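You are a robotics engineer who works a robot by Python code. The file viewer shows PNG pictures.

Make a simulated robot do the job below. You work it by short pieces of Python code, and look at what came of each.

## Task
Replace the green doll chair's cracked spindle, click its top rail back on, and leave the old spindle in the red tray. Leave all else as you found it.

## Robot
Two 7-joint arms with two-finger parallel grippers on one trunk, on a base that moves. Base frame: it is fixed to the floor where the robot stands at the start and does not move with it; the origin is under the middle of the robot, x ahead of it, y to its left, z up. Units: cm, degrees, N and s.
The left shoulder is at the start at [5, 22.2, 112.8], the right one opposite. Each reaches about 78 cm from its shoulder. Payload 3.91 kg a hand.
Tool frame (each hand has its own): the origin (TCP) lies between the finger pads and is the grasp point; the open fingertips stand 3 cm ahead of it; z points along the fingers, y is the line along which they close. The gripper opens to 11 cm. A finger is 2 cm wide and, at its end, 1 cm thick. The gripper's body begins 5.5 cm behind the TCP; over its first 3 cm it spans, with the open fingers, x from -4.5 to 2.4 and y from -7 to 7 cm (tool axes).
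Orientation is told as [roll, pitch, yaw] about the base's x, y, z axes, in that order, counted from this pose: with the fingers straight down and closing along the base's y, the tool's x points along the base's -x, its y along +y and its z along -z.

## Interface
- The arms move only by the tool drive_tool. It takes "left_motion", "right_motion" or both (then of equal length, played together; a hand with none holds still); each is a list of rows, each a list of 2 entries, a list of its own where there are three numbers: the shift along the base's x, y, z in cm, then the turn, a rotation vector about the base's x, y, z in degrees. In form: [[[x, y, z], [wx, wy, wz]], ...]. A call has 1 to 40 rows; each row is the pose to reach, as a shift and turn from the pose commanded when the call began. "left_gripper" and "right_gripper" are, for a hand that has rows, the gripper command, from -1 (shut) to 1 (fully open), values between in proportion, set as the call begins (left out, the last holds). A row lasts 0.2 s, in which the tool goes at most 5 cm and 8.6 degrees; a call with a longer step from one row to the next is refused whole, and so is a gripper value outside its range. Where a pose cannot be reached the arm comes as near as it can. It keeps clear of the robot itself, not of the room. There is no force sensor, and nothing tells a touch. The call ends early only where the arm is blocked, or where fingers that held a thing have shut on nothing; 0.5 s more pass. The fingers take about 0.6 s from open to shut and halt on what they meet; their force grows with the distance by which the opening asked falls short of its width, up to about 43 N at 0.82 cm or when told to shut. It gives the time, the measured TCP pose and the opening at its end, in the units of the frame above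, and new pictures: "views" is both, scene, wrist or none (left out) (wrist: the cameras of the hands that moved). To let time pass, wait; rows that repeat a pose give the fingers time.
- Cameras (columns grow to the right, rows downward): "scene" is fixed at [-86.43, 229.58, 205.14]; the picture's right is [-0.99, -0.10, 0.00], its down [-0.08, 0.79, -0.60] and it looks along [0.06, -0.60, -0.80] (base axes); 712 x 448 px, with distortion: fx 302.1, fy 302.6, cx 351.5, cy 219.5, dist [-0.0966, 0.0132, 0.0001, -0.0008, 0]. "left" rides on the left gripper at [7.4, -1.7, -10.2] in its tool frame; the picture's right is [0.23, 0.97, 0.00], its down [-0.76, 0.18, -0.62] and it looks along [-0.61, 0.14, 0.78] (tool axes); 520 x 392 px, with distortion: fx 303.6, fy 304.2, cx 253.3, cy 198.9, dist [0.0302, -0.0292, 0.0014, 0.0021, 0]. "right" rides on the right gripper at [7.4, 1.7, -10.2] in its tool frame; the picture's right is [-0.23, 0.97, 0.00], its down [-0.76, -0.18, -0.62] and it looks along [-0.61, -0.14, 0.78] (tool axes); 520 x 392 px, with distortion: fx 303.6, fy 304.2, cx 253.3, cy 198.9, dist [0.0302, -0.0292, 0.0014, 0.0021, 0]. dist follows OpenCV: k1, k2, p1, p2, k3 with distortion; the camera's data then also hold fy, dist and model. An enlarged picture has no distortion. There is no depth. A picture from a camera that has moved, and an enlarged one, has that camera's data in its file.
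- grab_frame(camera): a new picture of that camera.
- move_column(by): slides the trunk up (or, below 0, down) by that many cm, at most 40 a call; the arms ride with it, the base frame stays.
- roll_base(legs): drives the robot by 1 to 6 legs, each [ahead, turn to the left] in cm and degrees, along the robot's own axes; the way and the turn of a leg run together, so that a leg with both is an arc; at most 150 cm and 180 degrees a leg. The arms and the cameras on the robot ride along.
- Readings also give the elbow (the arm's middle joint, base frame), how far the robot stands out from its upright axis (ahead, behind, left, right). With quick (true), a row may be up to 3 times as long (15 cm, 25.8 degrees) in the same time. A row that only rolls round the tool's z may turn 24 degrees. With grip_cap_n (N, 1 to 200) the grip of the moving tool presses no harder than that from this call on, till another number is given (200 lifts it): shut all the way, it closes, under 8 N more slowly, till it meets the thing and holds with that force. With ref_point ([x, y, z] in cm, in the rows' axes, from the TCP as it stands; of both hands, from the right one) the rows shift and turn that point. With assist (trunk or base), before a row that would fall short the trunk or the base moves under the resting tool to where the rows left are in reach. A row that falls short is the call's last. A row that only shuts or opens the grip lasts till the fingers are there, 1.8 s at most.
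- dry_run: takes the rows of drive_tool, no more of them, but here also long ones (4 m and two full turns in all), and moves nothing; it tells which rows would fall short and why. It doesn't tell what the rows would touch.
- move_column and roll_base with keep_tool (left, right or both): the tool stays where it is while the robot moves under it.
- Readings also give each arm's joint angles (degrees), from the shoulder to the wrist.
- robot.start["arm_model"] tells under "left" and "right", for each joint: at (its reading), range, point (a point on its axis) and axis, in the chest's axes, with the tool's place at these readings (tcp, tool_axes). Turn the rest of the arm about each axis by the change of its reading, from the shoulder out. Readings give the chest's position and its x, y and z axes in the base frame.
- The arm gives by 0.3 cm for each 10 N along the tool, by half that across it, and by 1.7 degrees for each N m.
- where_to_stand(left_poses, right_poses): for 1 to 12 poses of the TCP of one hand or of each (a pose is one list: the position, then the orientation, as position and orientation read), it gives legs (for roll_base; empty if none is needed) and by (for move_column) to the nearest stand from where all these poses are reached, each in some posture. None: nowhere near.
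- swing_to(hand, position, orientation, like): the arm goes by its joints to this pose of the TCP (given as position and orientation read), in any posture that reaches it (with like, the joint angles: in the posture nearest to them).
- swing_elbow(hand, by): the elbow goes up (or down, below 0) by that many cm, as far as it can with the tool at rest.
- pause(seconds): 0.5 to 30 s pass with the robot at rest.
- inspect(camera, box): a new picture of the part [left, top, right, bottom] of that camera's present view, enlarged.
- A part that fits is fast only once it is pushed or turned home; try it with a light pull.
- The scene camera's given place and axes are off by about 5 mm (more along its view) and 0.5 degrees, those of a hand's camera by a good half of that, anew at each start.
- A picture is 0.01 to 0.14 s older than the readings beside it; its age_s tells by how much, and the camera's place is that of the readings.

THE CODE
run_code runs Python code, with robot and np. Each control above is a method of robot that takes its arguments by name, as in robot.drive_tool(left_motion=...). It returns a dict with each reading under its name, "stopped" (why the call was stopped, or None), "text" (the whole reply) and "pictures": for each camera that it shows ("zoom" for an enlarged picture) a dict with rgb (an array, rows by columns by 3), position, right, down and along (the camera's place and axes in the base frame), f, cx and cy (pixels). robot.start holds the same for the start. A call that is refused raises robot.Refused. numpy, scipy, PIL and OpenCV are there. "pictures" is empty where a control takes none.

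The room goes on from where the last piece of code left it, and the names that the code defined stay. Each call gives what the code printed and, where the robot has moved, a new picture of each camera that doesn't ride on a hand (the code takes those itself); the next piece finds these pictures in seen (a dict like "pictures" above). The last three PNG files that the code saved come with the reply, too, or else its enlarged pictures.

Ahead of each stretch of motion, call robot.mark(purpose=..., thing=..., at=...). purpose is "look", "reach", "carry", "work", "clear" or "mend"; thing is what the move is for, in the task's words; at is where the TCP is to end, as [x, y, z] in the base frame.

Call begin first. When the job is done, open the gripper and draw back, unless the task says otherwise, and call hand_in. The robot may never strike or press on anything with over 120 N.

Request:
begin()

```text
The code runs in /workdir/runs/start0.
time: 0.0
left_position: [25.22, 38.8, 118.94]
left_orientation: [-0.1, 0.0, 0.0]
left_grip_width: 10.96
left_joint angles: [27.6, 128.4, -0.6, 111.7, 134.2, -102.8, 16.9]
left_elbow: [-1.75, 45.6, 130.33]
right_position: [33.83, 4.27, 113.16]
right_orientation: [0.0, 0.1, 0.0]
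right_grip_width: 10.97
right_joint angles: [116.4, 7.0, -81.5, 91.5, -63.1, 100.0, -91.1]
right_elbow: [31.27, -23.91, 126.09]
trunk travel left (down, up): [-37.0, 11.2]
robot x, y, heading: [-0.11, 0.44, 0.1]
stands out: [39.1, 29.3, 52.6, 29.3]
chest position: [0.06, -0.14, 112.78]
chest axes: [[1.0, 0.0, 0.0], [0.0, 1.0, 0.0], [0.0, 0.0, 1.0]]
at 0 s; pictures: scene
```

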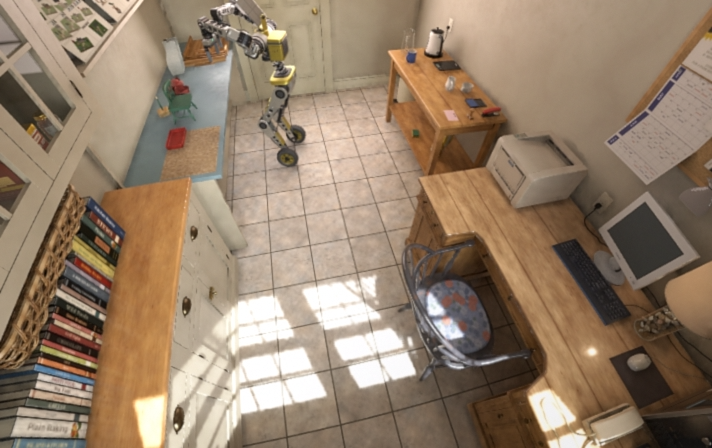

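```python
from PIL import Image
import cv2
print(robot.start.keys())
print(robot.start['arm_model'])
def save(p,name,scale=1):
    im=Image.fromarray(np.asarray(p['rgb']).astype(np.uint8))
    if scale!=1: im=im.resize((int(im.width*scale),int(im.height*scale)),Image.LANCZOS)
    im.save(name)
z=robot.inspect(camera='scene',box=[130,60,240,180]); print(z['text']); save(z['pictures']['zoom'],'z.png')
l=robot.grab_frame(camera='left'); r=robot.grab_frame(camera='right')
save(l['pictures']['left'],'l.png',2); save(r['pictures']['right'],'r.png',2)
print({k:v for k,v in l['pictures']['left'].items() if k!='rgb'})
print({k:v for k,v in z['pictures']['zoom'].items() if k!='rgb'})
```

```text
dict_keys(['stopped', 'text', 'time', 'left_position', 'left_orientation', 'left_grip_width', 'left_joint angles', 'left_elbow', 'right_position', 'right_orientation', 'right_grip_width', 'right_joint angles', 'right_elbow', 'trunk travel left (down, up)', 'robot x, y, heading', 'stands out', 'chest position', 'chest axes', 'pictures', 'arm_model'])
{'left': {'at': [27.61, 128.4, -0.55, 111.67, 134.23, -102.78, 16.93], 'range': [[-66.0, 170.0], [-23.0, 147.0], [-147.0, 147.0], [2.0, 144.0], [-164.0, 164.0], [-115.0, 115.0], [-172.0, 172.0]], 'point': [[5.0, 15.78, 0.0], [5.0, 22.22, 0.0], [2.43, 29.22, 4.91], [-1.79, 45.56, 17.29], [6.93, 44.4, 20.69], [25.2, 38.84, 25.03], [25.2, 38.84, 19.53]], 'axis': [[0.0, -1.0, 0.0], [0.8861, 0.0, 0.4635], [0.2879, -0.7837, -0.5504], [0.3547, 0.6211, -0.6989], [-0.933, 0.2839, -0.2213], [-0.2911, -0.9567, 0.0001], [-0.0001, 0.0001, 1.0]], 'slides': [False, False, False, False, False, False, False], 'tcp': [25.2, 38.84, 6.03], 'tool_axes': [[-1.0, -0.0001, -0.0001], [-0.0001, 1.0, -0.0001], [0.0001, -0.0001, -1.0]]}, 'right': {'at': [116.41, 6.96, -81.55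, 91.46, -63.06, 99.98, -91.09], 'range': [[-66.0, 170.0], [-23.0, 147.0], [-147.0, 147.0], [2.0, 144.0], [-164.0, 164.0], [-115.0, 115.0], [-172.0, 172.0]], 'point': [[5.0, -15.78, 0.0], [5.0, -22.22, 0.0], [12.94, -23.31, 3.94], [31.54, -23.87, 13.51], [33.5, -14.98, 16.0], [33.88, 4.3, 19.4], [33.87, 4.3, 13.9]], 'axis': [[0.0, -1.0, 0.0], [0.4448, 0.0, -0.8956], [0.889, -0.1211, 0.4415], [-0.4559, -0.1459, 0.878], [0.0192, 0.9846, 0.1736], [-0.9998, 0.0195, 0.0001], [-0.0001, 0.0004, -1.0]], 'slides': [False, False, False, False, False, False, False], 'tcp': [33.87, 4.31, 0.4], 'tool_axes': [[-1.0, 0.0005, 0.0001], [0.0005, 1.0, 0.0004], [-0.0001, 0.0004, -1.0]]}}
3.37 times; it has an f, cx and cy of its own
{'position': array([ 17.84,  37.18, 129.14]), 'right': array([-2.260e-01,  9.741e-01, -8.000e-04]), 'down': array([0.7621, 0.1774, 0.6225]), 'along': array([ 0.6066,  0.1401, -0.7825]), 'f': 303.6, 'cx': 253.3, 'cy': 198.9, 'fy': 304.2, 'dist': array([ 0.0302, -0.0292,  0.0014,  0.0021,  0.    ]), 'model': 'radial', 'age_s': 0.027}
{'position': array([-86.43, 229.58, 205.14]), 'right': array([-0.9947, -0.1028,  0.    ]), 'down': array([-0.082 ,  0.7938, -0.6026]), 'along': array([ 0.062 , -0.5994, -0.798 ]), 'f': 1019.1, 'cx': 952.1, 'cy': 583.8, 'age_s': 0.083}
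at 0 s; pictures: z.png, l.png, r.png
```

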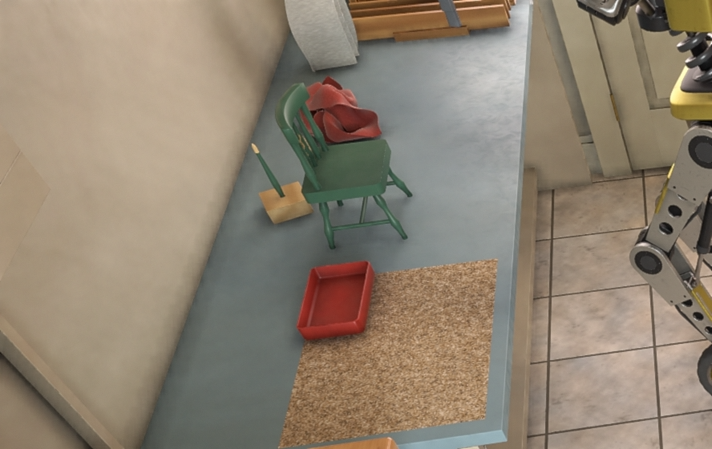

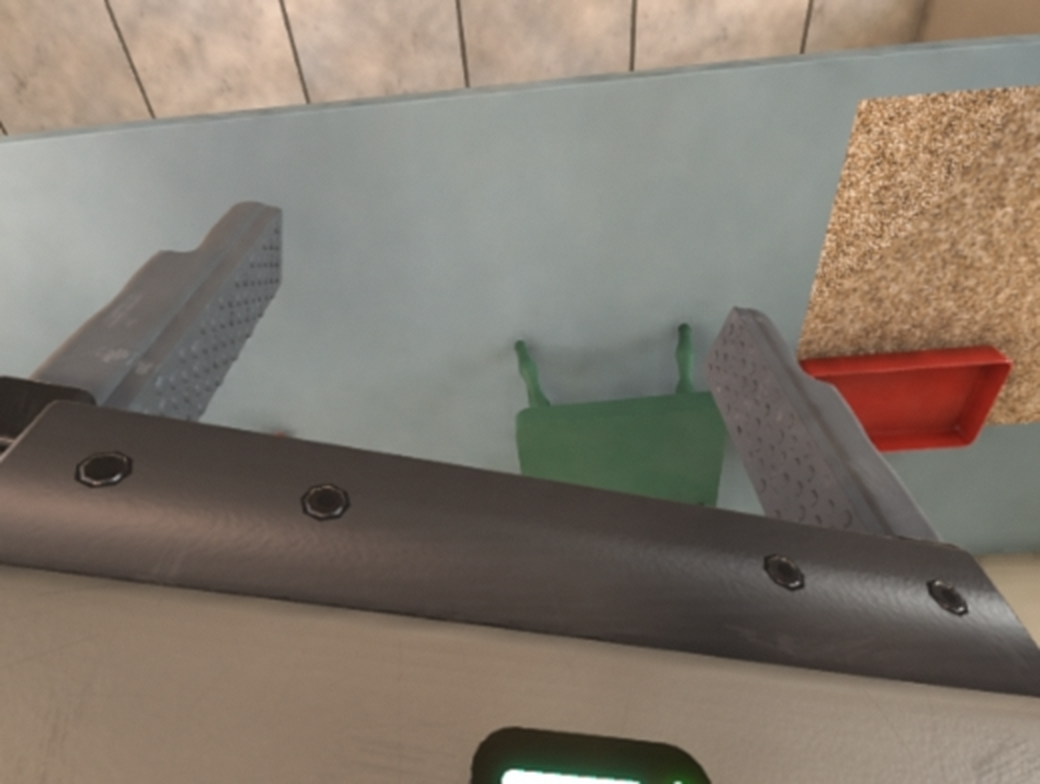

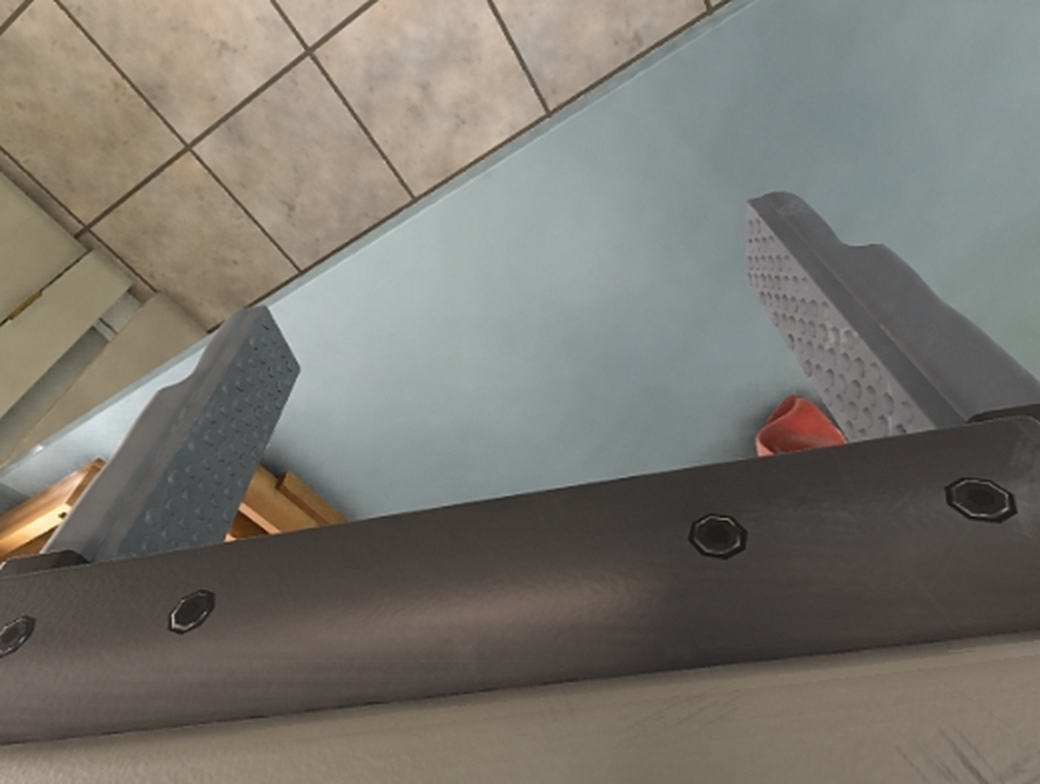

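```python
S=robot.start['pictures']['scene']
z1=robot.inspect(camera='scene',box=[148,72,208,128])['pictures']['zoom']; save(z1,'z.png',2)
print({k:v for k,v in z1.items() if k!='rgb'}, z1['rgb'].shape)
z2=robot.inspect(camera='left',box=[240,140,520,290])['pictures']['zoom']; save(z2,'z2.png',2)
print({k:v for k,v in z2.items() if k!='rgb'}, z2['rgb'].shape)
z3=robot.inspect(camera='scene',box=[110,0,330,200])['pictures']['zoom']; save(z3,'z3.png',2)
L0=l['pictures']['left'];R0=r['pictures']['right']
```

```text
{'position': array([-86.43, 229.58, 205.14]), 'right': array([-0.9947, -0.1028,  0.    ]), 'down': array([-0.082 ,  0.7938, -0.6026]), 'along': array([ 0.062 , -0.5994, -0.798 ]), 'f': 2128.4, 'cx': 1645.0, 'cy': 1112.6, 'age_s': 0.083} (449, 712, 3)
{'position': array([ 17.84,  37.18, 129.14]), 'right': array([-2.260e-01,  9.741e-01, -8.000e-04]), 'down': array([0.7621, 0.1774, 0.6225]), 'along': array([ 0.6066,  0.1401, -0.7825]), 'f': 569.4, 'cx': 24.9, 'cy': 165.9, 'age_s': 0.027} (392, 520, 3)
at 0 s; pictures: z.png, z2.png, z3.png
```

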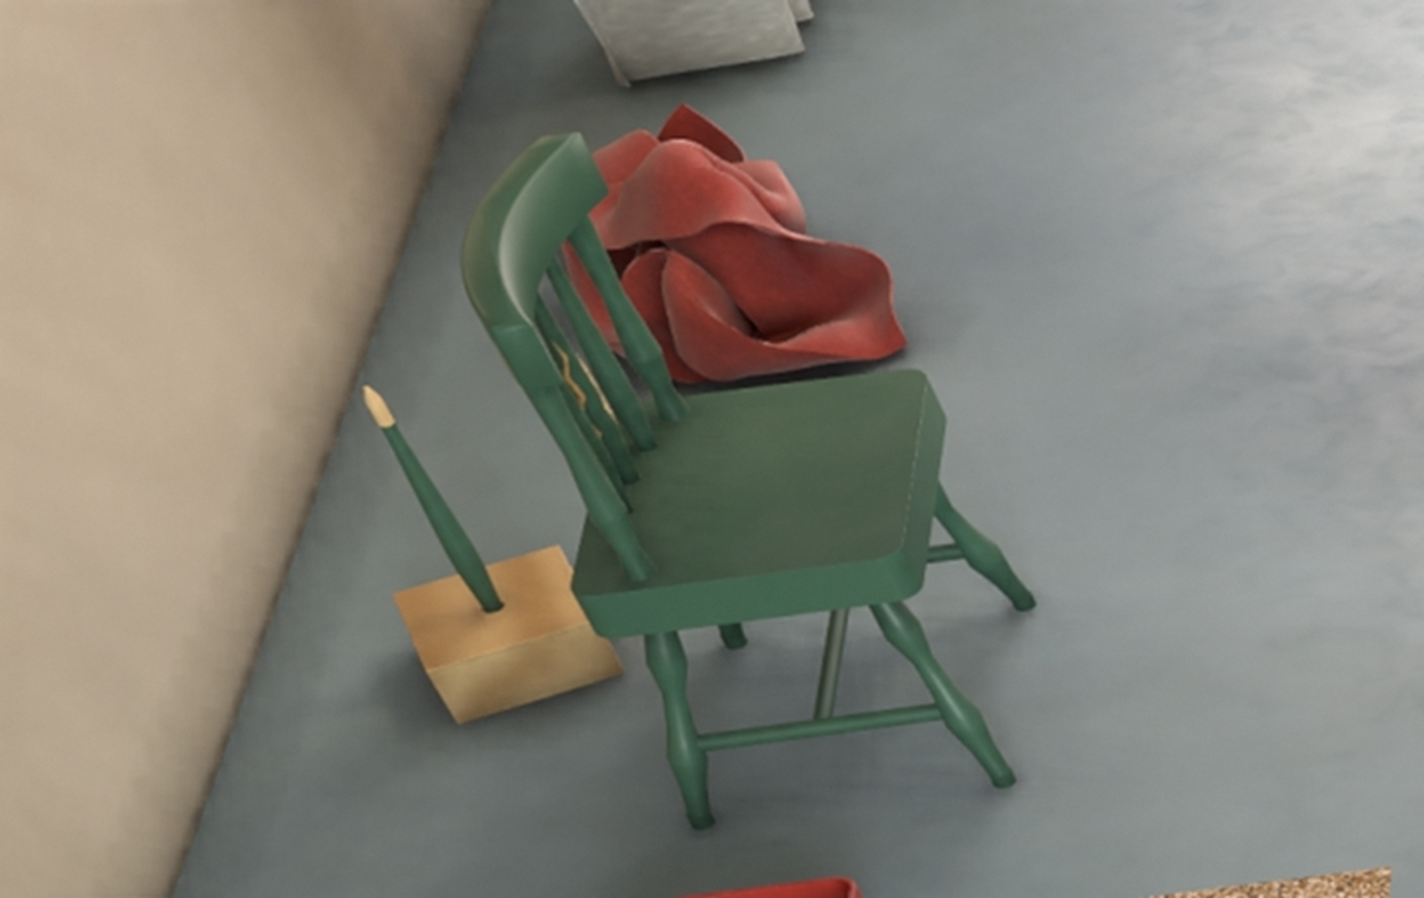

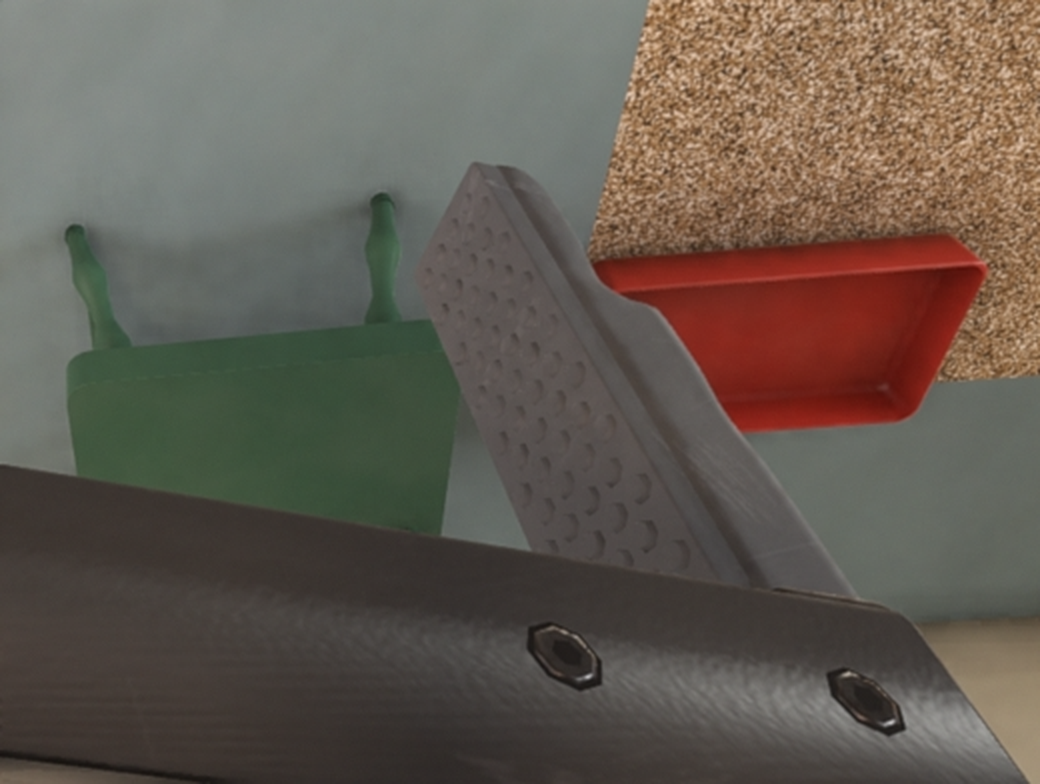

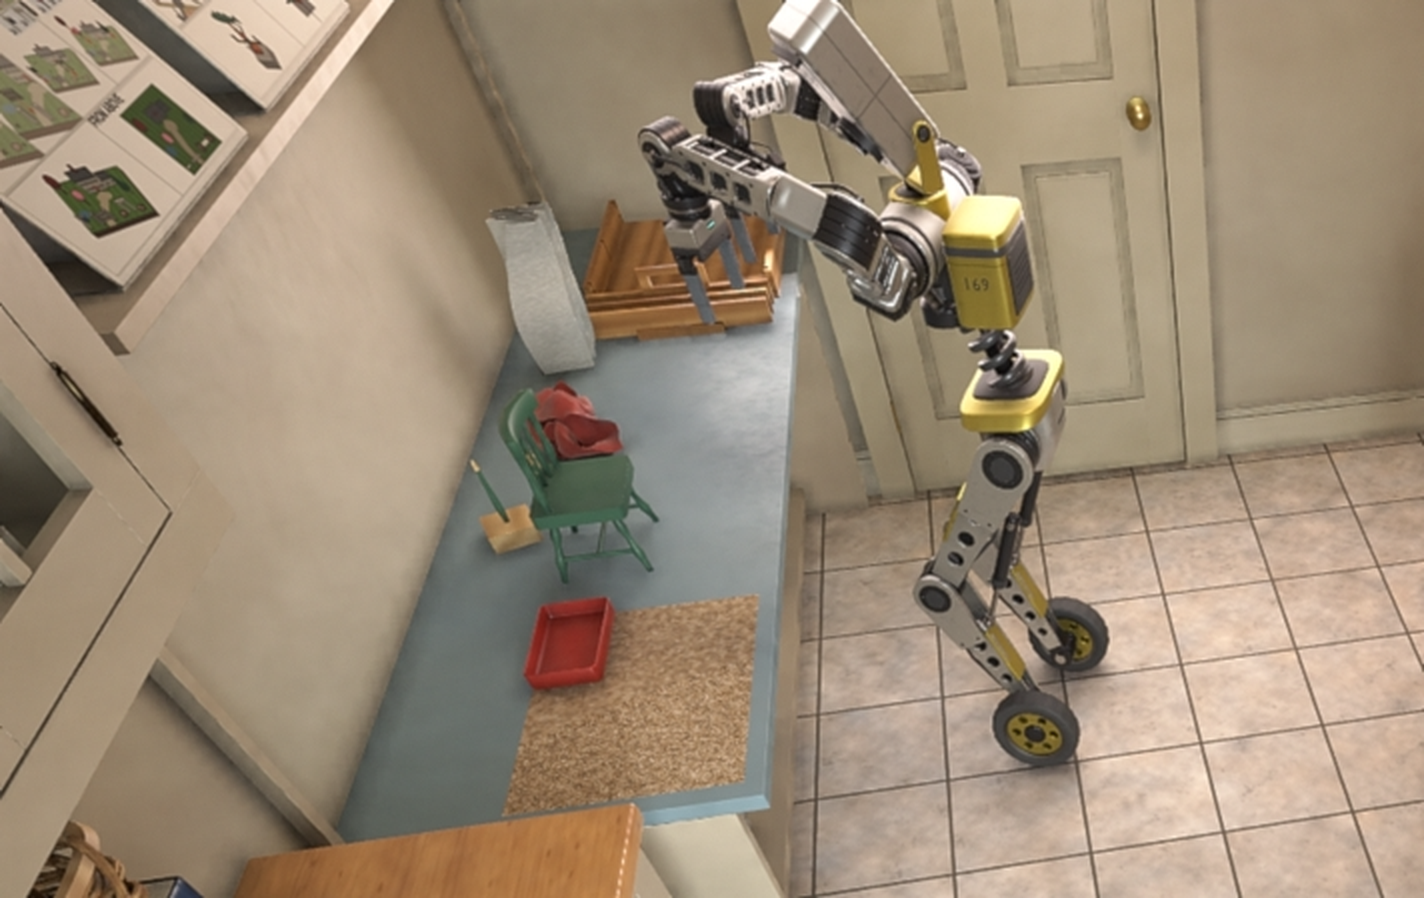

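```python
def ray(p,u,v):
    f=p['f']; fy=p.get('fy',f)
    if 'dist' in p and p.get('dist') is not None:
        K=np.array([[f,0,p['cx']],[0,fy,p['cy']],[0,0,1.]])
        xy=cv2.undistortPointsIter(np.array([[[u,v]]],float),K,np.array(p['dist'],float),None,None,(3,100,1e-9))[0,0]
    else: xy=[(u-p['cx'])/f,(v-p['cy'])/fy]
    d=np.array(p['right'])*xy[0]+np.array(p['down'])*xy[1]+np.array(p['along'])
    return np.array(p['position'],float), d/np.linalg.norm(d)
def r2(p,u,v,s=2): # coordinates in the s-times upscaled picture
    return ray(p,(u+0.5)/s-0.5,(v+0.5)/s-0.5)
def tri(*rays):
    A=np.zeros((3,3));b=np.zeros(3)
    for o,d in rays:
        M=np.eye(3)-np.outer(d,d);A+=M;b+=M@o
    x=np.linalg.solve(A,b)
    return x,[round(float(np.linalg.norm(np.cross(x-o,d))),2) for o,d in rays]
def onz(r,z):
    o,d=r; return o+d*(z-o[2])/d[2]
def proj(p,X):
    X=np.atleast_2d(np.array(X,float))-np.array(p['position'])
    c=np.stack([X@np.array(p['right']),X@np.array(p['down']),X@np.array(p['along'])],1)
    f=p['f']; fy=p.get('fy',f)
    K=np.array([[f,0,p['cx']],[0,fy,p['cy']],[0,0,1.]])
    D=np.array(p['dist'],float) if p.get('dist') is not None else np.zeros(5)
    return cv2.projectPoints(c,np.zeros(3),np.zeros(3),K,D)[0][:,0]
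np.set_printoptions(precision=2,suppress=True)
print('foot R',tri(r2(z1,1024,603),r2(z2,75,232)))
print('foot L',tri(r2(z1,1004,779),r2(z2,381,200)))
print('seat front top R',tri(r2(z1,922,374),r2(z2,70,388)))
Z0=z['pictures']['zoom']
print('tray corner',tri(r2(Z0,363,322,1),r2(z2,986,266)))
print('tray corner far',tri(r2(Z0,298,329,1),r2(z2,912,418)))
print('cork corner',tri(r2(Z0,497,259,1),r2(L0,862,100)))
```

```text
foot R (array([48.56, 45.55, 81.58]), [0.31, 0.31])
foot L (array([43.46, 59.82, 81.32]), [0.29, 0.29])
seat front top R (array([48.59, 45.12, 93.56]), [0.36, 0.36])
tray corner (array([38.48, 88.73, 83.49]), [0.32, 0.32])
tray corner far (array([48.53, 92.38, 83.67]), [0.21, 0.21])
cork corner (array([22.51, 64.49, 81.1 ]), [0.03, 0.03])
at 0 s; pictures: none, as the robot has not moved
```

```python
H=81.1
for n,(u,v) in dict(fR=(1024,606),fL=(1004,781),bL=(702,823),bR=(734,643),blk1=(460,723),blk2=(624,672),wall1=(490,0),wall2=(172,897)).items(): print(n,onz(r2(z1,u,v),H))
for n,(u,v) in dict(sFR=(922,372),sFL=(898,552),sBL=(574,592),postL=(642,575),postR=(677,415),sp1=(645,445),sp2=(628,478),sp3=(622,512)).items(): print(n,onz(r2(z1,u,v),93.5))
for n,(u,v) in dict(e1=(799,300),e2=(768,797),e3=(645,815),ck1=(757,596),ck2=(745,780),ck3=(506,812),cloth1=(622,452),cloth2=(560,385),towel=(595,366),towel2=(540,373),easel=(772,320),easel2=(595,338)).items(): print(n,onz(r2(z3,u,v),H))
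for zz in (83.5,84,85,86):
  print(zz,[onz(r2(z1,u,v),zz) for u,v in [(395,595),(560,547),(430,671),(493,606)]])
print('edge',onz(r2(L0,0,140),H),onz(r2(L0,1039,35),H),onz(r2(R0,740,0),H),onz(r2(R0,0,470),H))
print('tray',[onz(r2(Z0,u,v,1),83.6) for u,v in [(311,267),(371,261),(364,322),(297,329)]])
```

```text
fR [49.41 44.91 81.1 ]
fL [44.01 59.54 81.1 ]
bL [57.15 64.35 81.1 ]
bR [62.66 49.6  81.1 ]
blk1 [73.02 57.64 81.1 ]
blk2 [67.   52.61 81.1 ]
wall1 [108.59 -13.61  81.1 ]
wall2 [79.59 72.6  81.1 ]
sFR [49.3  44.51 93.5 ]
sFL [43.56 59.71 93.5 ]
sBL [57.03 64.41 93.5 ]
postL [54.56 62.76 93.5 ]
postR [59.4  49.46 93.5 ]
sp1 [59.68 52.16 93.5 ]
sp2 [59.12 55.   93.5 ]
sp3 [58.01 57.82 93.5 ]
e1 [ 54.51 -43.78  81.1 ]
e2 [  3.05 111.65  81.1 ]
e3 [ 19.45 117.06  81.1 ]
ck1 [22.74 64.72 81.1 ]
ck2 [  7.75 108.55  81.1 ]
ck3 [ 39.81 118.55  81.1 ]
cloth1 [66.11 22.65 81.1 ]
cloth2 [90.43 -1.12 81.1 ]
towel [86.84 -9.6  81.1 ]
towel2 [97.01 -5.53 81.1 ]
easel [ 57.08 -33.71  81.1 ]
easel2 [ 92.49 -21.57  81.1 ]
83.5 [array([78.72, 50.8 , 83.5 ]), array([72.55, 45.83, 83.5 ]), array([73.61, 56.94, 83.5 ]), array([73.32, 51.22, 83.5 ])]
84 [array([78.04, 51.54, 84.  ]), array([71.9 , 46.58, 84.  ]), array([72.96, 57.65, 84.  ]), array([72.67, 51.96, 84.  ])]
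85 [array([76.68, 53.01, 85.  ]), array([70.59, 48.09, 85.  ]), array([71.64, 59.06, 85.  ]), array([71.35, 53.42, 85.  ])]
86 [array([75.32, 54.48, 86.  ]), array([69.28, 49.6 , 86.  ]), array([70.32, 60.48, 86.  ]), array([70.04, 54.89, 86.  ])]
edge [39.46  2.7  81.1 ] [15.86 73.97 81.1 ] [33.52 18.35 81.1 ] [ 56.54 -51.91  81.1 ]
tray [array([55.52, 74.04, 83.6 ]), array([44.73, 70.99, 83.6 ]), array([37.73, 88.99, 83.6 ]), array([49.11, 92.18, 83.6 ])]
at 0 s; pictures: none, as the robot has not moved
```

```python
from scipy.spatial.transform import Rotation as Rot
a=np.radians(18.3); U=np.array([np.cos(a),np.sin(a),0]); V=np.array([-np.sin(a),np.cos(a),0]); Zv=np.array([0,0,1.])
uv=lambda p: np.array([np.dot(p,U),np.dot(p,V),p[2]])
W=lambda u,v,z: u*U+v*V+z*Zv
def onvert(r,xy):
    o,d=r; t=np.dot(np.array(xy[:2])-o[:2],d[:2])/np.dot(d[:2],d[:2]); return o+t*d
def onplane(r,n,c):
    o,d=r; return o+d*(c-np.dot(o,n))/np.dot(d,n)
print('floor line',uv(onz(r2(z3,805,492),0)),uv(onz(r2(z3,793,890),0)))
print('wheel hub',onz(r2(z3,1035,733),9),onz(r2(z3,1072,640),9))
for yy in (10,15,20): print('knee',onplane(r2(z3,914,597),[0,1,0],yy),'hip',onplane(r2(z3,1002,468),[0,1,0],yy))
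print('spare top',onvert(r2(z1,366,388),[72.67,51.96]),onvert(r2(z1,388,425),[72.67,51.96]))
print('rail',onvert(r2(z1,540,390),[54.56,62.76]),onvert(r2(z1,505,322),[54.56,62.76]))
z4=robot.inspect(camera='scene',box=[200,40,330,270])['pictures']['zoom']; save(z4,'z.png',2)
print(robot.where_to_stand(left_poses=[[59,55.5,105,0,0,-70]],right_poses=[[72.7,52,92,0,0,20]])['text'])
print(robot.where_to_stand(right_poses=[[59,55.5,105,0,0,110],[72.7,52,92,0,0,20],[47,81,88,0,0,20]])['text'])
```

```text
floor line [  63.87 -122.38    0.  ] [62.42 45.64  0.  ]
wheel hub [-1.56 15.13  9.  ] [ -2.85 -21.22   9.  ]
knee [21.54 10.   42.39] hip [-5.05 10.   74.76]
knee [19.08 15.   46.1 ] hip [-6.91 15.   77.73]
knee [16.63 20.   49.81] hip [-8.76 20.   80.7 ]
spare top [72.69 51.98 95.53] [72.67 51.96 93.64]
rail [ 54.59  62.79 102.6 ] [ 54.54  62.74 105.75]
legs: None
by: None
legs: [[0.0, 78.7], [38.24, 0.0], [0.0, 11.3]]
by: 0.0
at 0 s; pictures: scene, z.png
```

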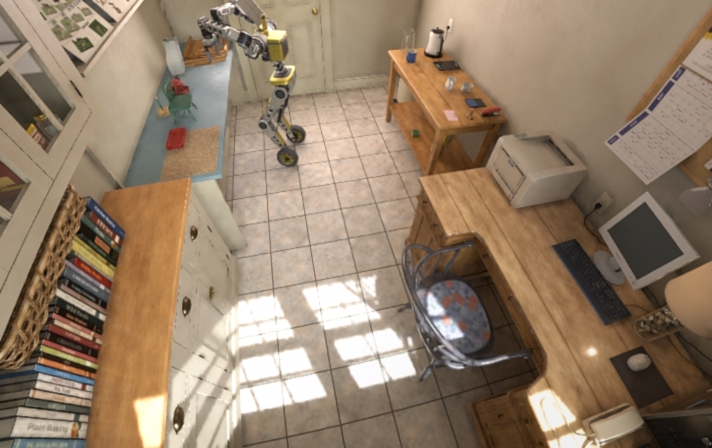

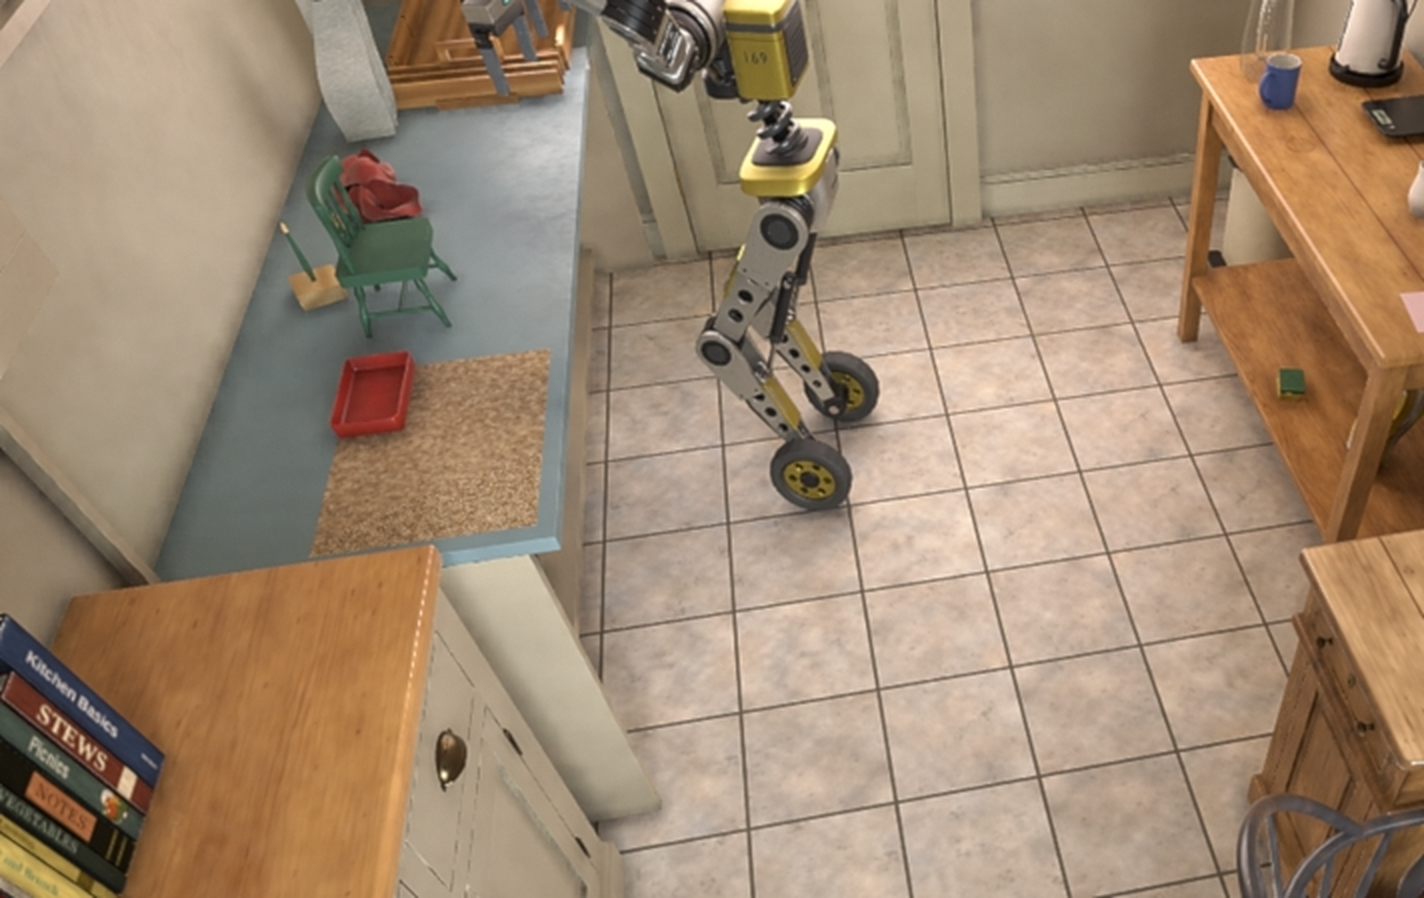

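```python
z5=robot.inspect(camera='scene',box=[205,85,265,135])['pictures']['zoom']; save(z5,'z.png',2)
z6=robot.inspect(camera='scene',box=[195,160,275,260])['pictures']['zoom']; save(z6,'z2.png',2)
z7=robot.inspect(camera='left',box=[400,0,520,80])['pictures']['zoom']; save(z7,'z3.png',2)
print(uv(onz(r2(z4,660,808),0)), uv(onz(r2(z4,581,625),0)), uv(onz(r2(z4,594,252),0)),uv(onz(r2(z4,600,272),0)))
```

```text
[ 44.55 102.49   0.  ] [62.79 45.1   0.  ] [  63.82 -122.75    0.  ] [  61.62 -110.25    0.  ]
at 0 s; pictures: z.png, z2.png, z3.png
```

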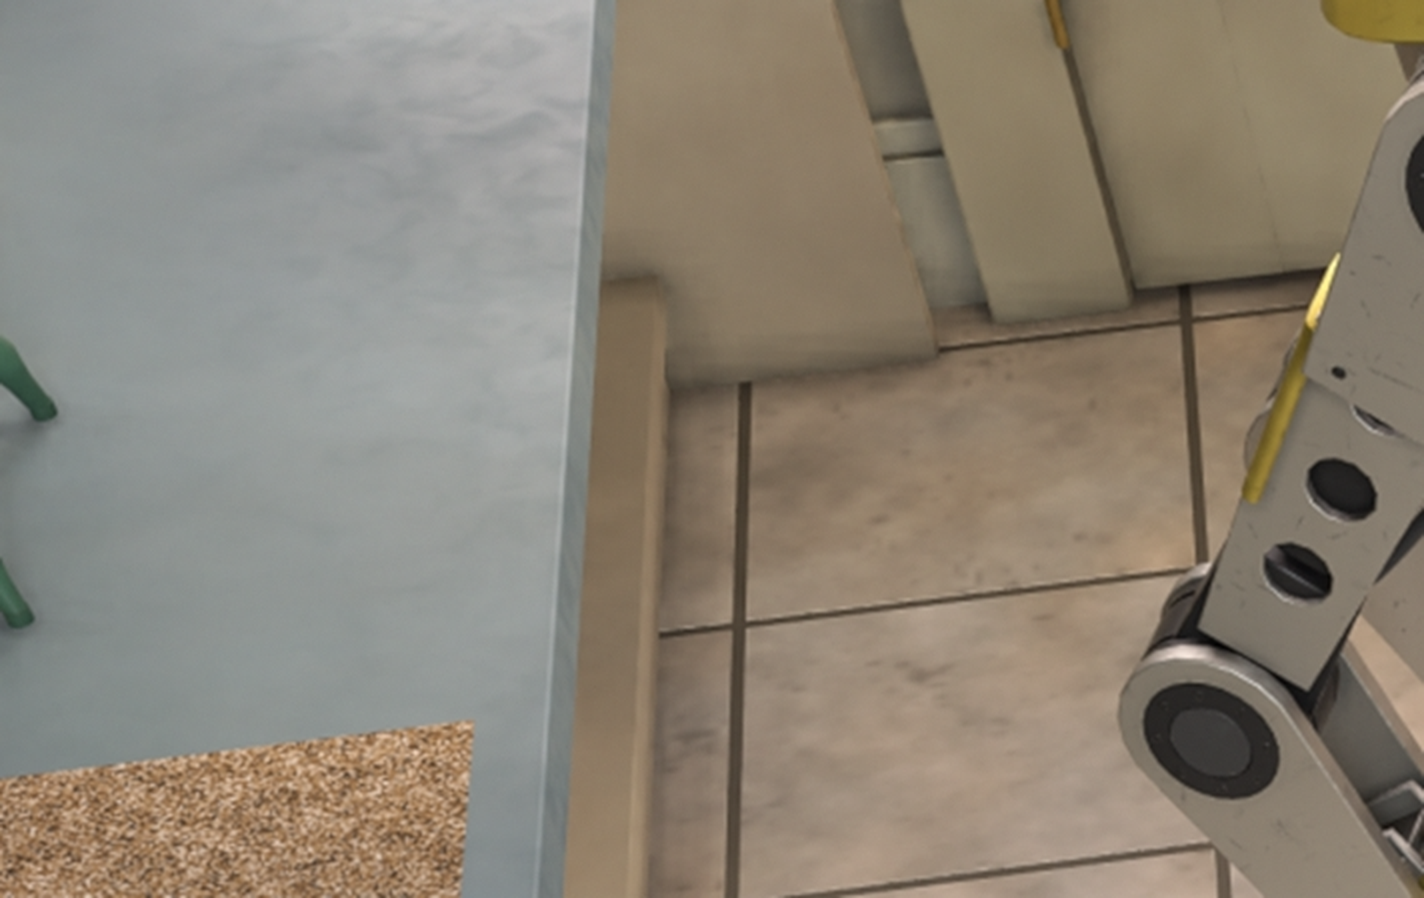

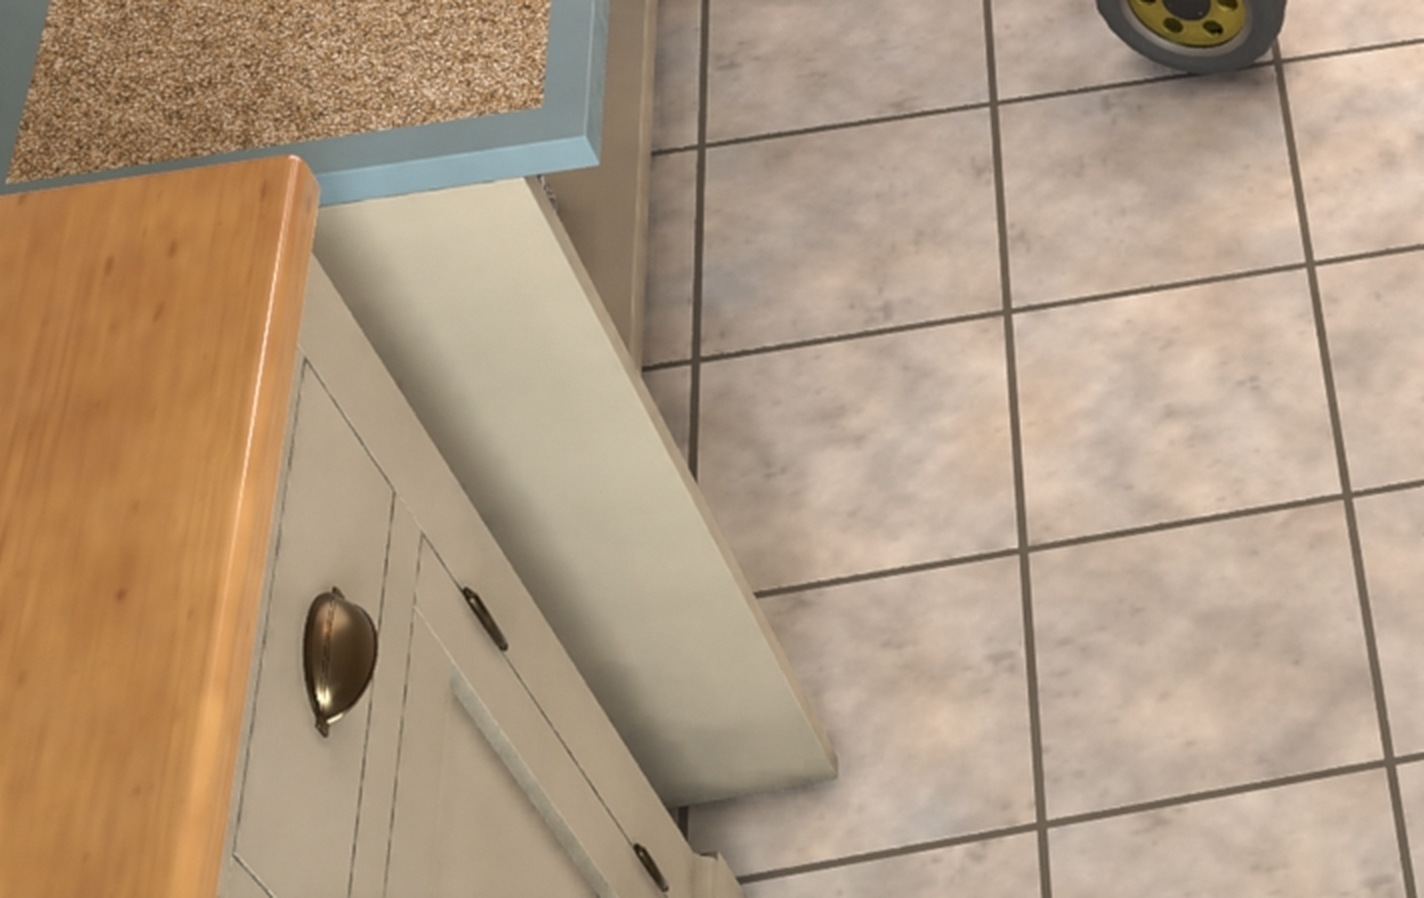

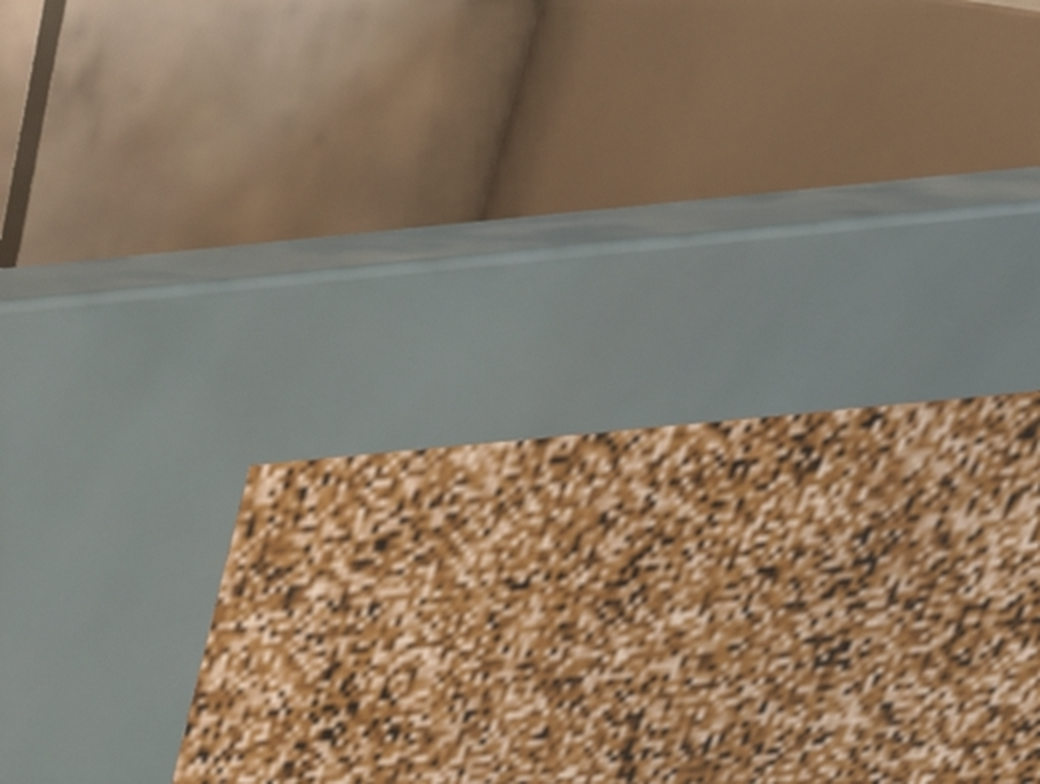

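```python
print('foot rail',uv(onplane(r2(z5,660,280),V,uv(onz(r2(z5,700,385),0))[1])))
def Rori(o): return Rot.from_euler('xyz',o,degrees=True).as_matrix()@np.diag([-1,1,-1.])
def ori(R): return Rot.from_matrix(R@np.diag([-1,1,-1.])).as_euler('xyz',degrees=True)
st=robot.start
Rl=Rori(st['left_orientation']); pl=np.array(st['left_position'])
def toolray(r,R,p): return R.T@(r[0]-p),R.T@r[1]
for n,(u,v) in dict(t1=(735,308),t2=(704,365),b1=(862,527),b2=(765,514)).items(): print(n,onplane(toolray(r2(L0,u,v),Rl,pl),[0,1,0],5.48))
for n,(u,v) in dict(t1=(281,209),t2=(281,283),b1=(155,412),b2=(198,419)).items(): print(n,onplane(toolray(r2(L0,u,v),Rl,pl),[0,1,0],-5.48))
for (u,v) in [(281,209),(240,203),(197,248),(160,252),(110,305),(35,378)]: print(onplane(toolray(r2(L0,u,v),Rl,pl),[1,0,0],1.0))
z5=robot.inspect(camera='scene',box=[190,5,250,65])['pictures']['zoom']; save(z5,'z.png',2)
z6=robot.inspect(camera='left',box=[0,90,170,230])['pictures']['zoom']; save(z6,'z2.png',2)
```

```text
foot rail [  61.28 -109.24    8.27]
t1 [1.29 5.48 2.8 ]
t2 [-0.47  5.48  2.82]
b1 [ 1.28  5.48 -3.94]
b2 [-0.59  5.48 -2.11]
t1 [ 1.05 -5.48  3.42]
t2 [-0.88 -5.48  3.42]
b1 [ 0.44 -5.48 -3.12]
b2 [-0.89 -5.48 -1.77]
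[ 1.   -5.51  3.52]
[ 1.   -6.37  3.37]
[ 1.   -6.4   0.99]
[ 1.   -6.9   0.57]
[ 1.   -6.85 -1.4 ]
[ 1.   -6.87 -3.41]
at 0 s; pictures: z.png, z2.png
```

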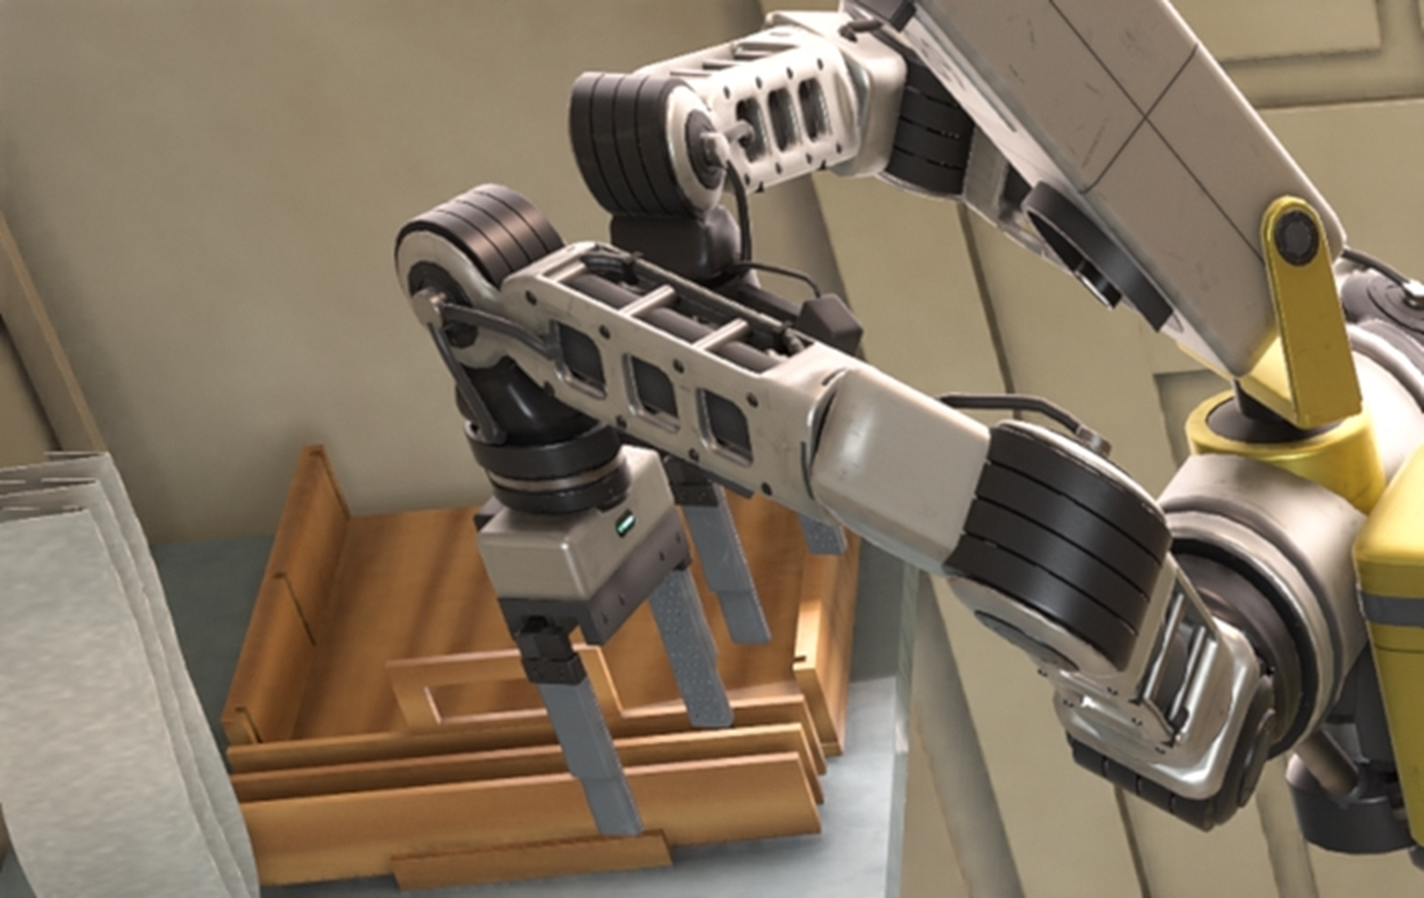

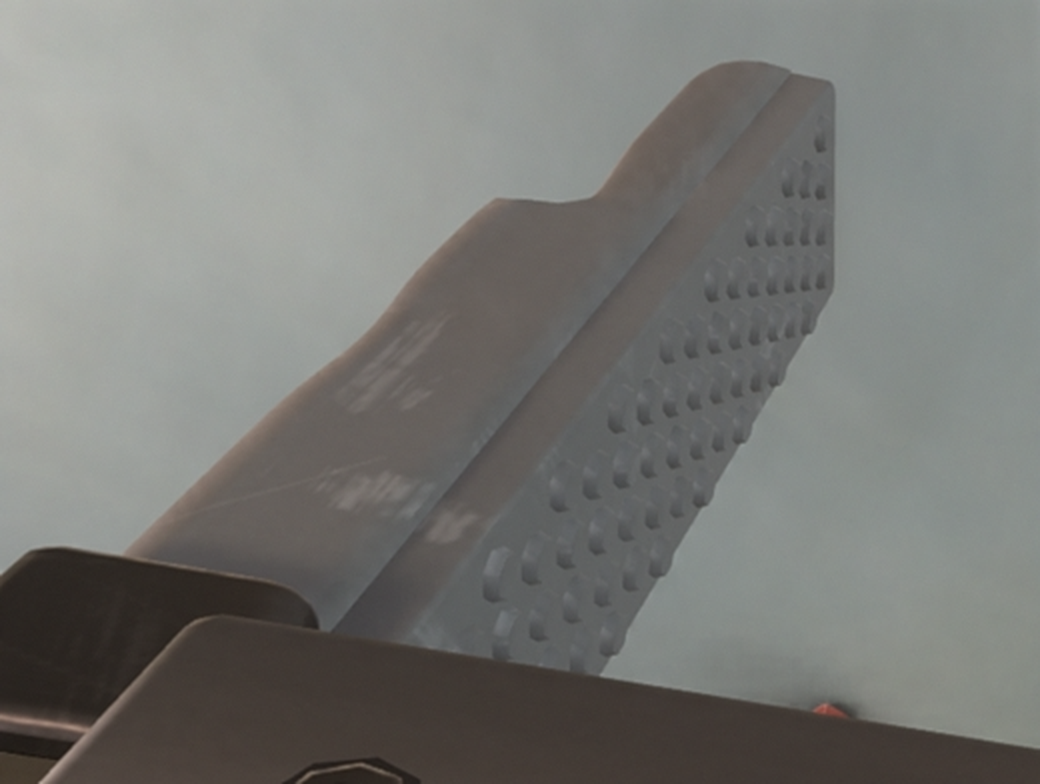

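```python
from scipy.optimize import least_squares
AM=robot.start['arm_model']
def fk(h,q):
    m=AM[h]; R=np.eye(3); t=np.zeros(3); pts=[]
    for i in range(7):
        p=np.array(m['point'][i]); ax=np.array(m['axis'][i]); ax=ax/np.linalg.norm(ax)
        pts.append(R@p+t)
        Ri=Rot.from_rotvec(ax*np.radians(q[i]-m['at'][i])).as_matrix()
        t=t+R@(p-Ri@p); R=R@Ri
    return R@np.array(m['tcp'])+t, R@np.array(m['tool_axes']).T, np.array(pts)
def ik(h,p,R,base,q0,w=0.003):
    Rb=Rot.from_euler('z',base[2],degrees=True).as_matrix(); c=np.array([base[0],base[1],112.8])
    pc=Rb.T@(p-c); Rc=Rb.T@R; rg=np.array(AM[h]['range'])
    def f(q):
        a,b,_=fk(h,q); return np.r_[a-pc,20*Rot.from_matrix(b@Rc.T).as_rotvec(),w*(q-q0)]
    s=least_squares(f,np.clip(q0,rg[:,0]+1,rg[:,1]-1),bounds=(rg[:,0],rg[:,1]))
    pts=fk(h,s.x)[2]
    return s.x,np.linalg.norm(s.fun[:6]),uv(Rb@pts[3]+c),uv(Rb@pts[5]+c)
def Rslant(az,phi): # az: base azimuth of the fingers, phi: lean from vertical; camera underneath
    return Rori([0,-phi,az])
CA=20.3
def Rtray(rho=35,slope=20,phi=50,az=108.3):
    hd=np.array([np.cos(np.radians(az)),np.sin(np.radians(az)),0]); uu=np.cross(hd,Zv)
    s=hd*np.cos(np.radians(slope))-Zv*np.sin(np.radians(slope)); dn=-hd*np.sin(np.radians(slope))-Zv*np.cos(np.radians(slope))
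    n=np.cos(np.radians(rho))*dn+np.sin(np.radians(rho))*uu; ph=np.radians(phi)
    zt=np.cos(ph)*s+np.sin(ph)*n; xt=np.sin(ph)*s-np.cos(ph)*n
    return np.stack([xt,np.cross(zt,xt),zt],1)
for (u0,v0,th) in [(22,33,0),(22,35,0),(23,33,2)]:
    b=W(u0,v0,0); base=[b[0],b[1],18.3+th]; print('base',base)
    q=np.array(st['left_joint angles'])
    for n,p,R in [('over',W(74,35,113),Rori([0,0,CA-90])),('rail',W(74,35,105.5),Rori([0,0,CA-90])),('park',W(66,75,114),Rori([0,0,CA-90]))]:
        q,e,el,wr=ik('left',p,R,base,q); print(' L',n,q.round(),round(e,2),el.round(),wr.round())
    q=np.array(st['right_joint angles'])
    for n,p,R in [('pre',W(60,35,104),Rslant(CA,50)),('seat',W(68,35,96),Rslant(CA,50)),('old',W(73,35,100),Rslant(CA,50)),('tray',W(69,59,85),Rtray()),('mid',W(60,30,102),Rslant(CA+20,50)),('spare',W(85,25.5,91),Rslant(18.3+75,50))]:
        q,e,el,wr=ik('right',p,R,base,q); print(' R',n,q.round(),round(e,2),el.round(),wr.round())
```

```text
base [np.float64(10.525609461197524), np.float64(38.23887479346573), 18.3]
 L over [-66. 147.  88.  91. 109. -81. -28.] 10.03 [ 51.  70. 123.] [ 66.  46. 129.]
 L rail [-66. 147.  78.  95. 109. -71. -28.] 9.41 [ 51.  70. 123.] [ 67.  46. 123.]
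 L park [ -52.  118.   74.   78.  104. -111.  -72.] 0.0 [ 40.  80. 122.] [ 66.  75. 133.]
 R pre [ 114.    9.  -99.  126. -119.   94.  -63.] 0.0 [ 54.   8. 124.] [ 45.  34. 116.]
 R seat [ 104.    9. -112.  113. -134.   81.  -67.] 0.0 [ 56.   8. 119.] [ 53.  34. 108.]
 R old [ 107.   11. -109.  104. -129.   75.  -78.] 0.0 [ 55.   7. 121.] [ 58.  34. 112.]
 R tray [  71.  -23.  -92.   52. -131.   56.  -23.] 0.01 [ 52.  24. 104.] [ 61.  52. 100.]
 R mid [ 119.   28. -112.  140. -132.   69.  -76.] 0.0 [ 51.  -2. 125.] [ 47.  25. 114.]
 R spare [  99.   14. -144.   48. -164.  -48.  -95.] 0.01 [ 56.   5. 116.] [ 81.  11. 103.]
base [np.float64(9.897624549262714), np.float64(40.137725748749546), 18.3]
 L over [-66. 147.  88.  93. 109. -78. -26.] 11.23 [ 51.  72. 123.] [ 66.  48. 129.]
 L rail [-66. 147.  78.  97. 109. -69. -26.] 10.66 [ 51.  72. 123.] [ 66.  47. 123.]
 L park [ -52.  119.   74.   80.  105. -110.  -68.] 0.0 [ 40.  82. 122.] [ 66.  75. 133.]
 R pre [ 113.   13.  -99.  129. -121.   94.  -64.] 0.0 [ 54.   8. 124.] [ 45.  34. 116.]
 R seat [ 103.   13. -112.  116. -136.   81.  -68.] 0.0 [ 56.   8. 119.] [ 53.  34. 108.]
 R old [ 107.   15. -108.  107. -130.   75.  -79.] 0.0 [ 55.   7. 121.] [ 58.  34. 112.]
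 R tray [  71.  -18.  -92.   59. -132.   57.  -21.] 0.0 [ 53.  24. 104.] [ 61.  52. 100.]
 R mid [ 119.   34. -112.  142. -133.   69.  -79.] 0.0 [ 50.  -2. 124.] [ 47.  25. 114.]
 R spare [  99.   16. -144.   48. -164.  -49.  -96.] 0.01 [ 56.   6. 116.] [ 81.  11. 103.]
base [np.float64(11.475034938839427), np.float64(38.55286724943314), 20.3]
 L over [-66. 147.  89.  94. 110. -79. -28.] 10.73 [ 51.  71. 123.] [ 66.  47. 129.]
 L rail [-66. 147.  78.  98. 109. -70. -27.] 10.14 [ 51.  71. 123.] [ 66.  47. 123.]
 L park [ -52.  120.   74.   78.  105. -110.  -72.] 0.0 [ 40.  81. 122.] [ 66.  75. 133.]
 R pre [ 114.    9.  -99.  129. -118.   96.  -60.] 0.0 [ 56.   9. 125.] [ 45.  34. 116.]
 R seat [ 105.   11. -112.  116. -134.   83.  -65.] 0.0 [ 58.   8. 120.] [ 53.  34. 108.]
 R old [ 108.   13. -109.  107. -129.   77.  -75.] 0.0 [ 57.   7. 121.] [ 58.  34. 112.]
 R tray [  72.  -20.  -94.   58. -132.   57.  -18.] 0.0 [ 54.  24. 104.] [ 61.  52. 100.]
 R mid [ 122.   29. -114.  143. -132.   70.  -72.] 0.0 [ 53.  -1. 126.] [ 47.  25. 114.]
 R spare [ 102.   19. -144.   57. -164.  -43.  -96.] 0.01 [ 57.   3. 117.] [ 81.  11. 103.]
at 0 s; pictures: none, as the robot has not moved
```

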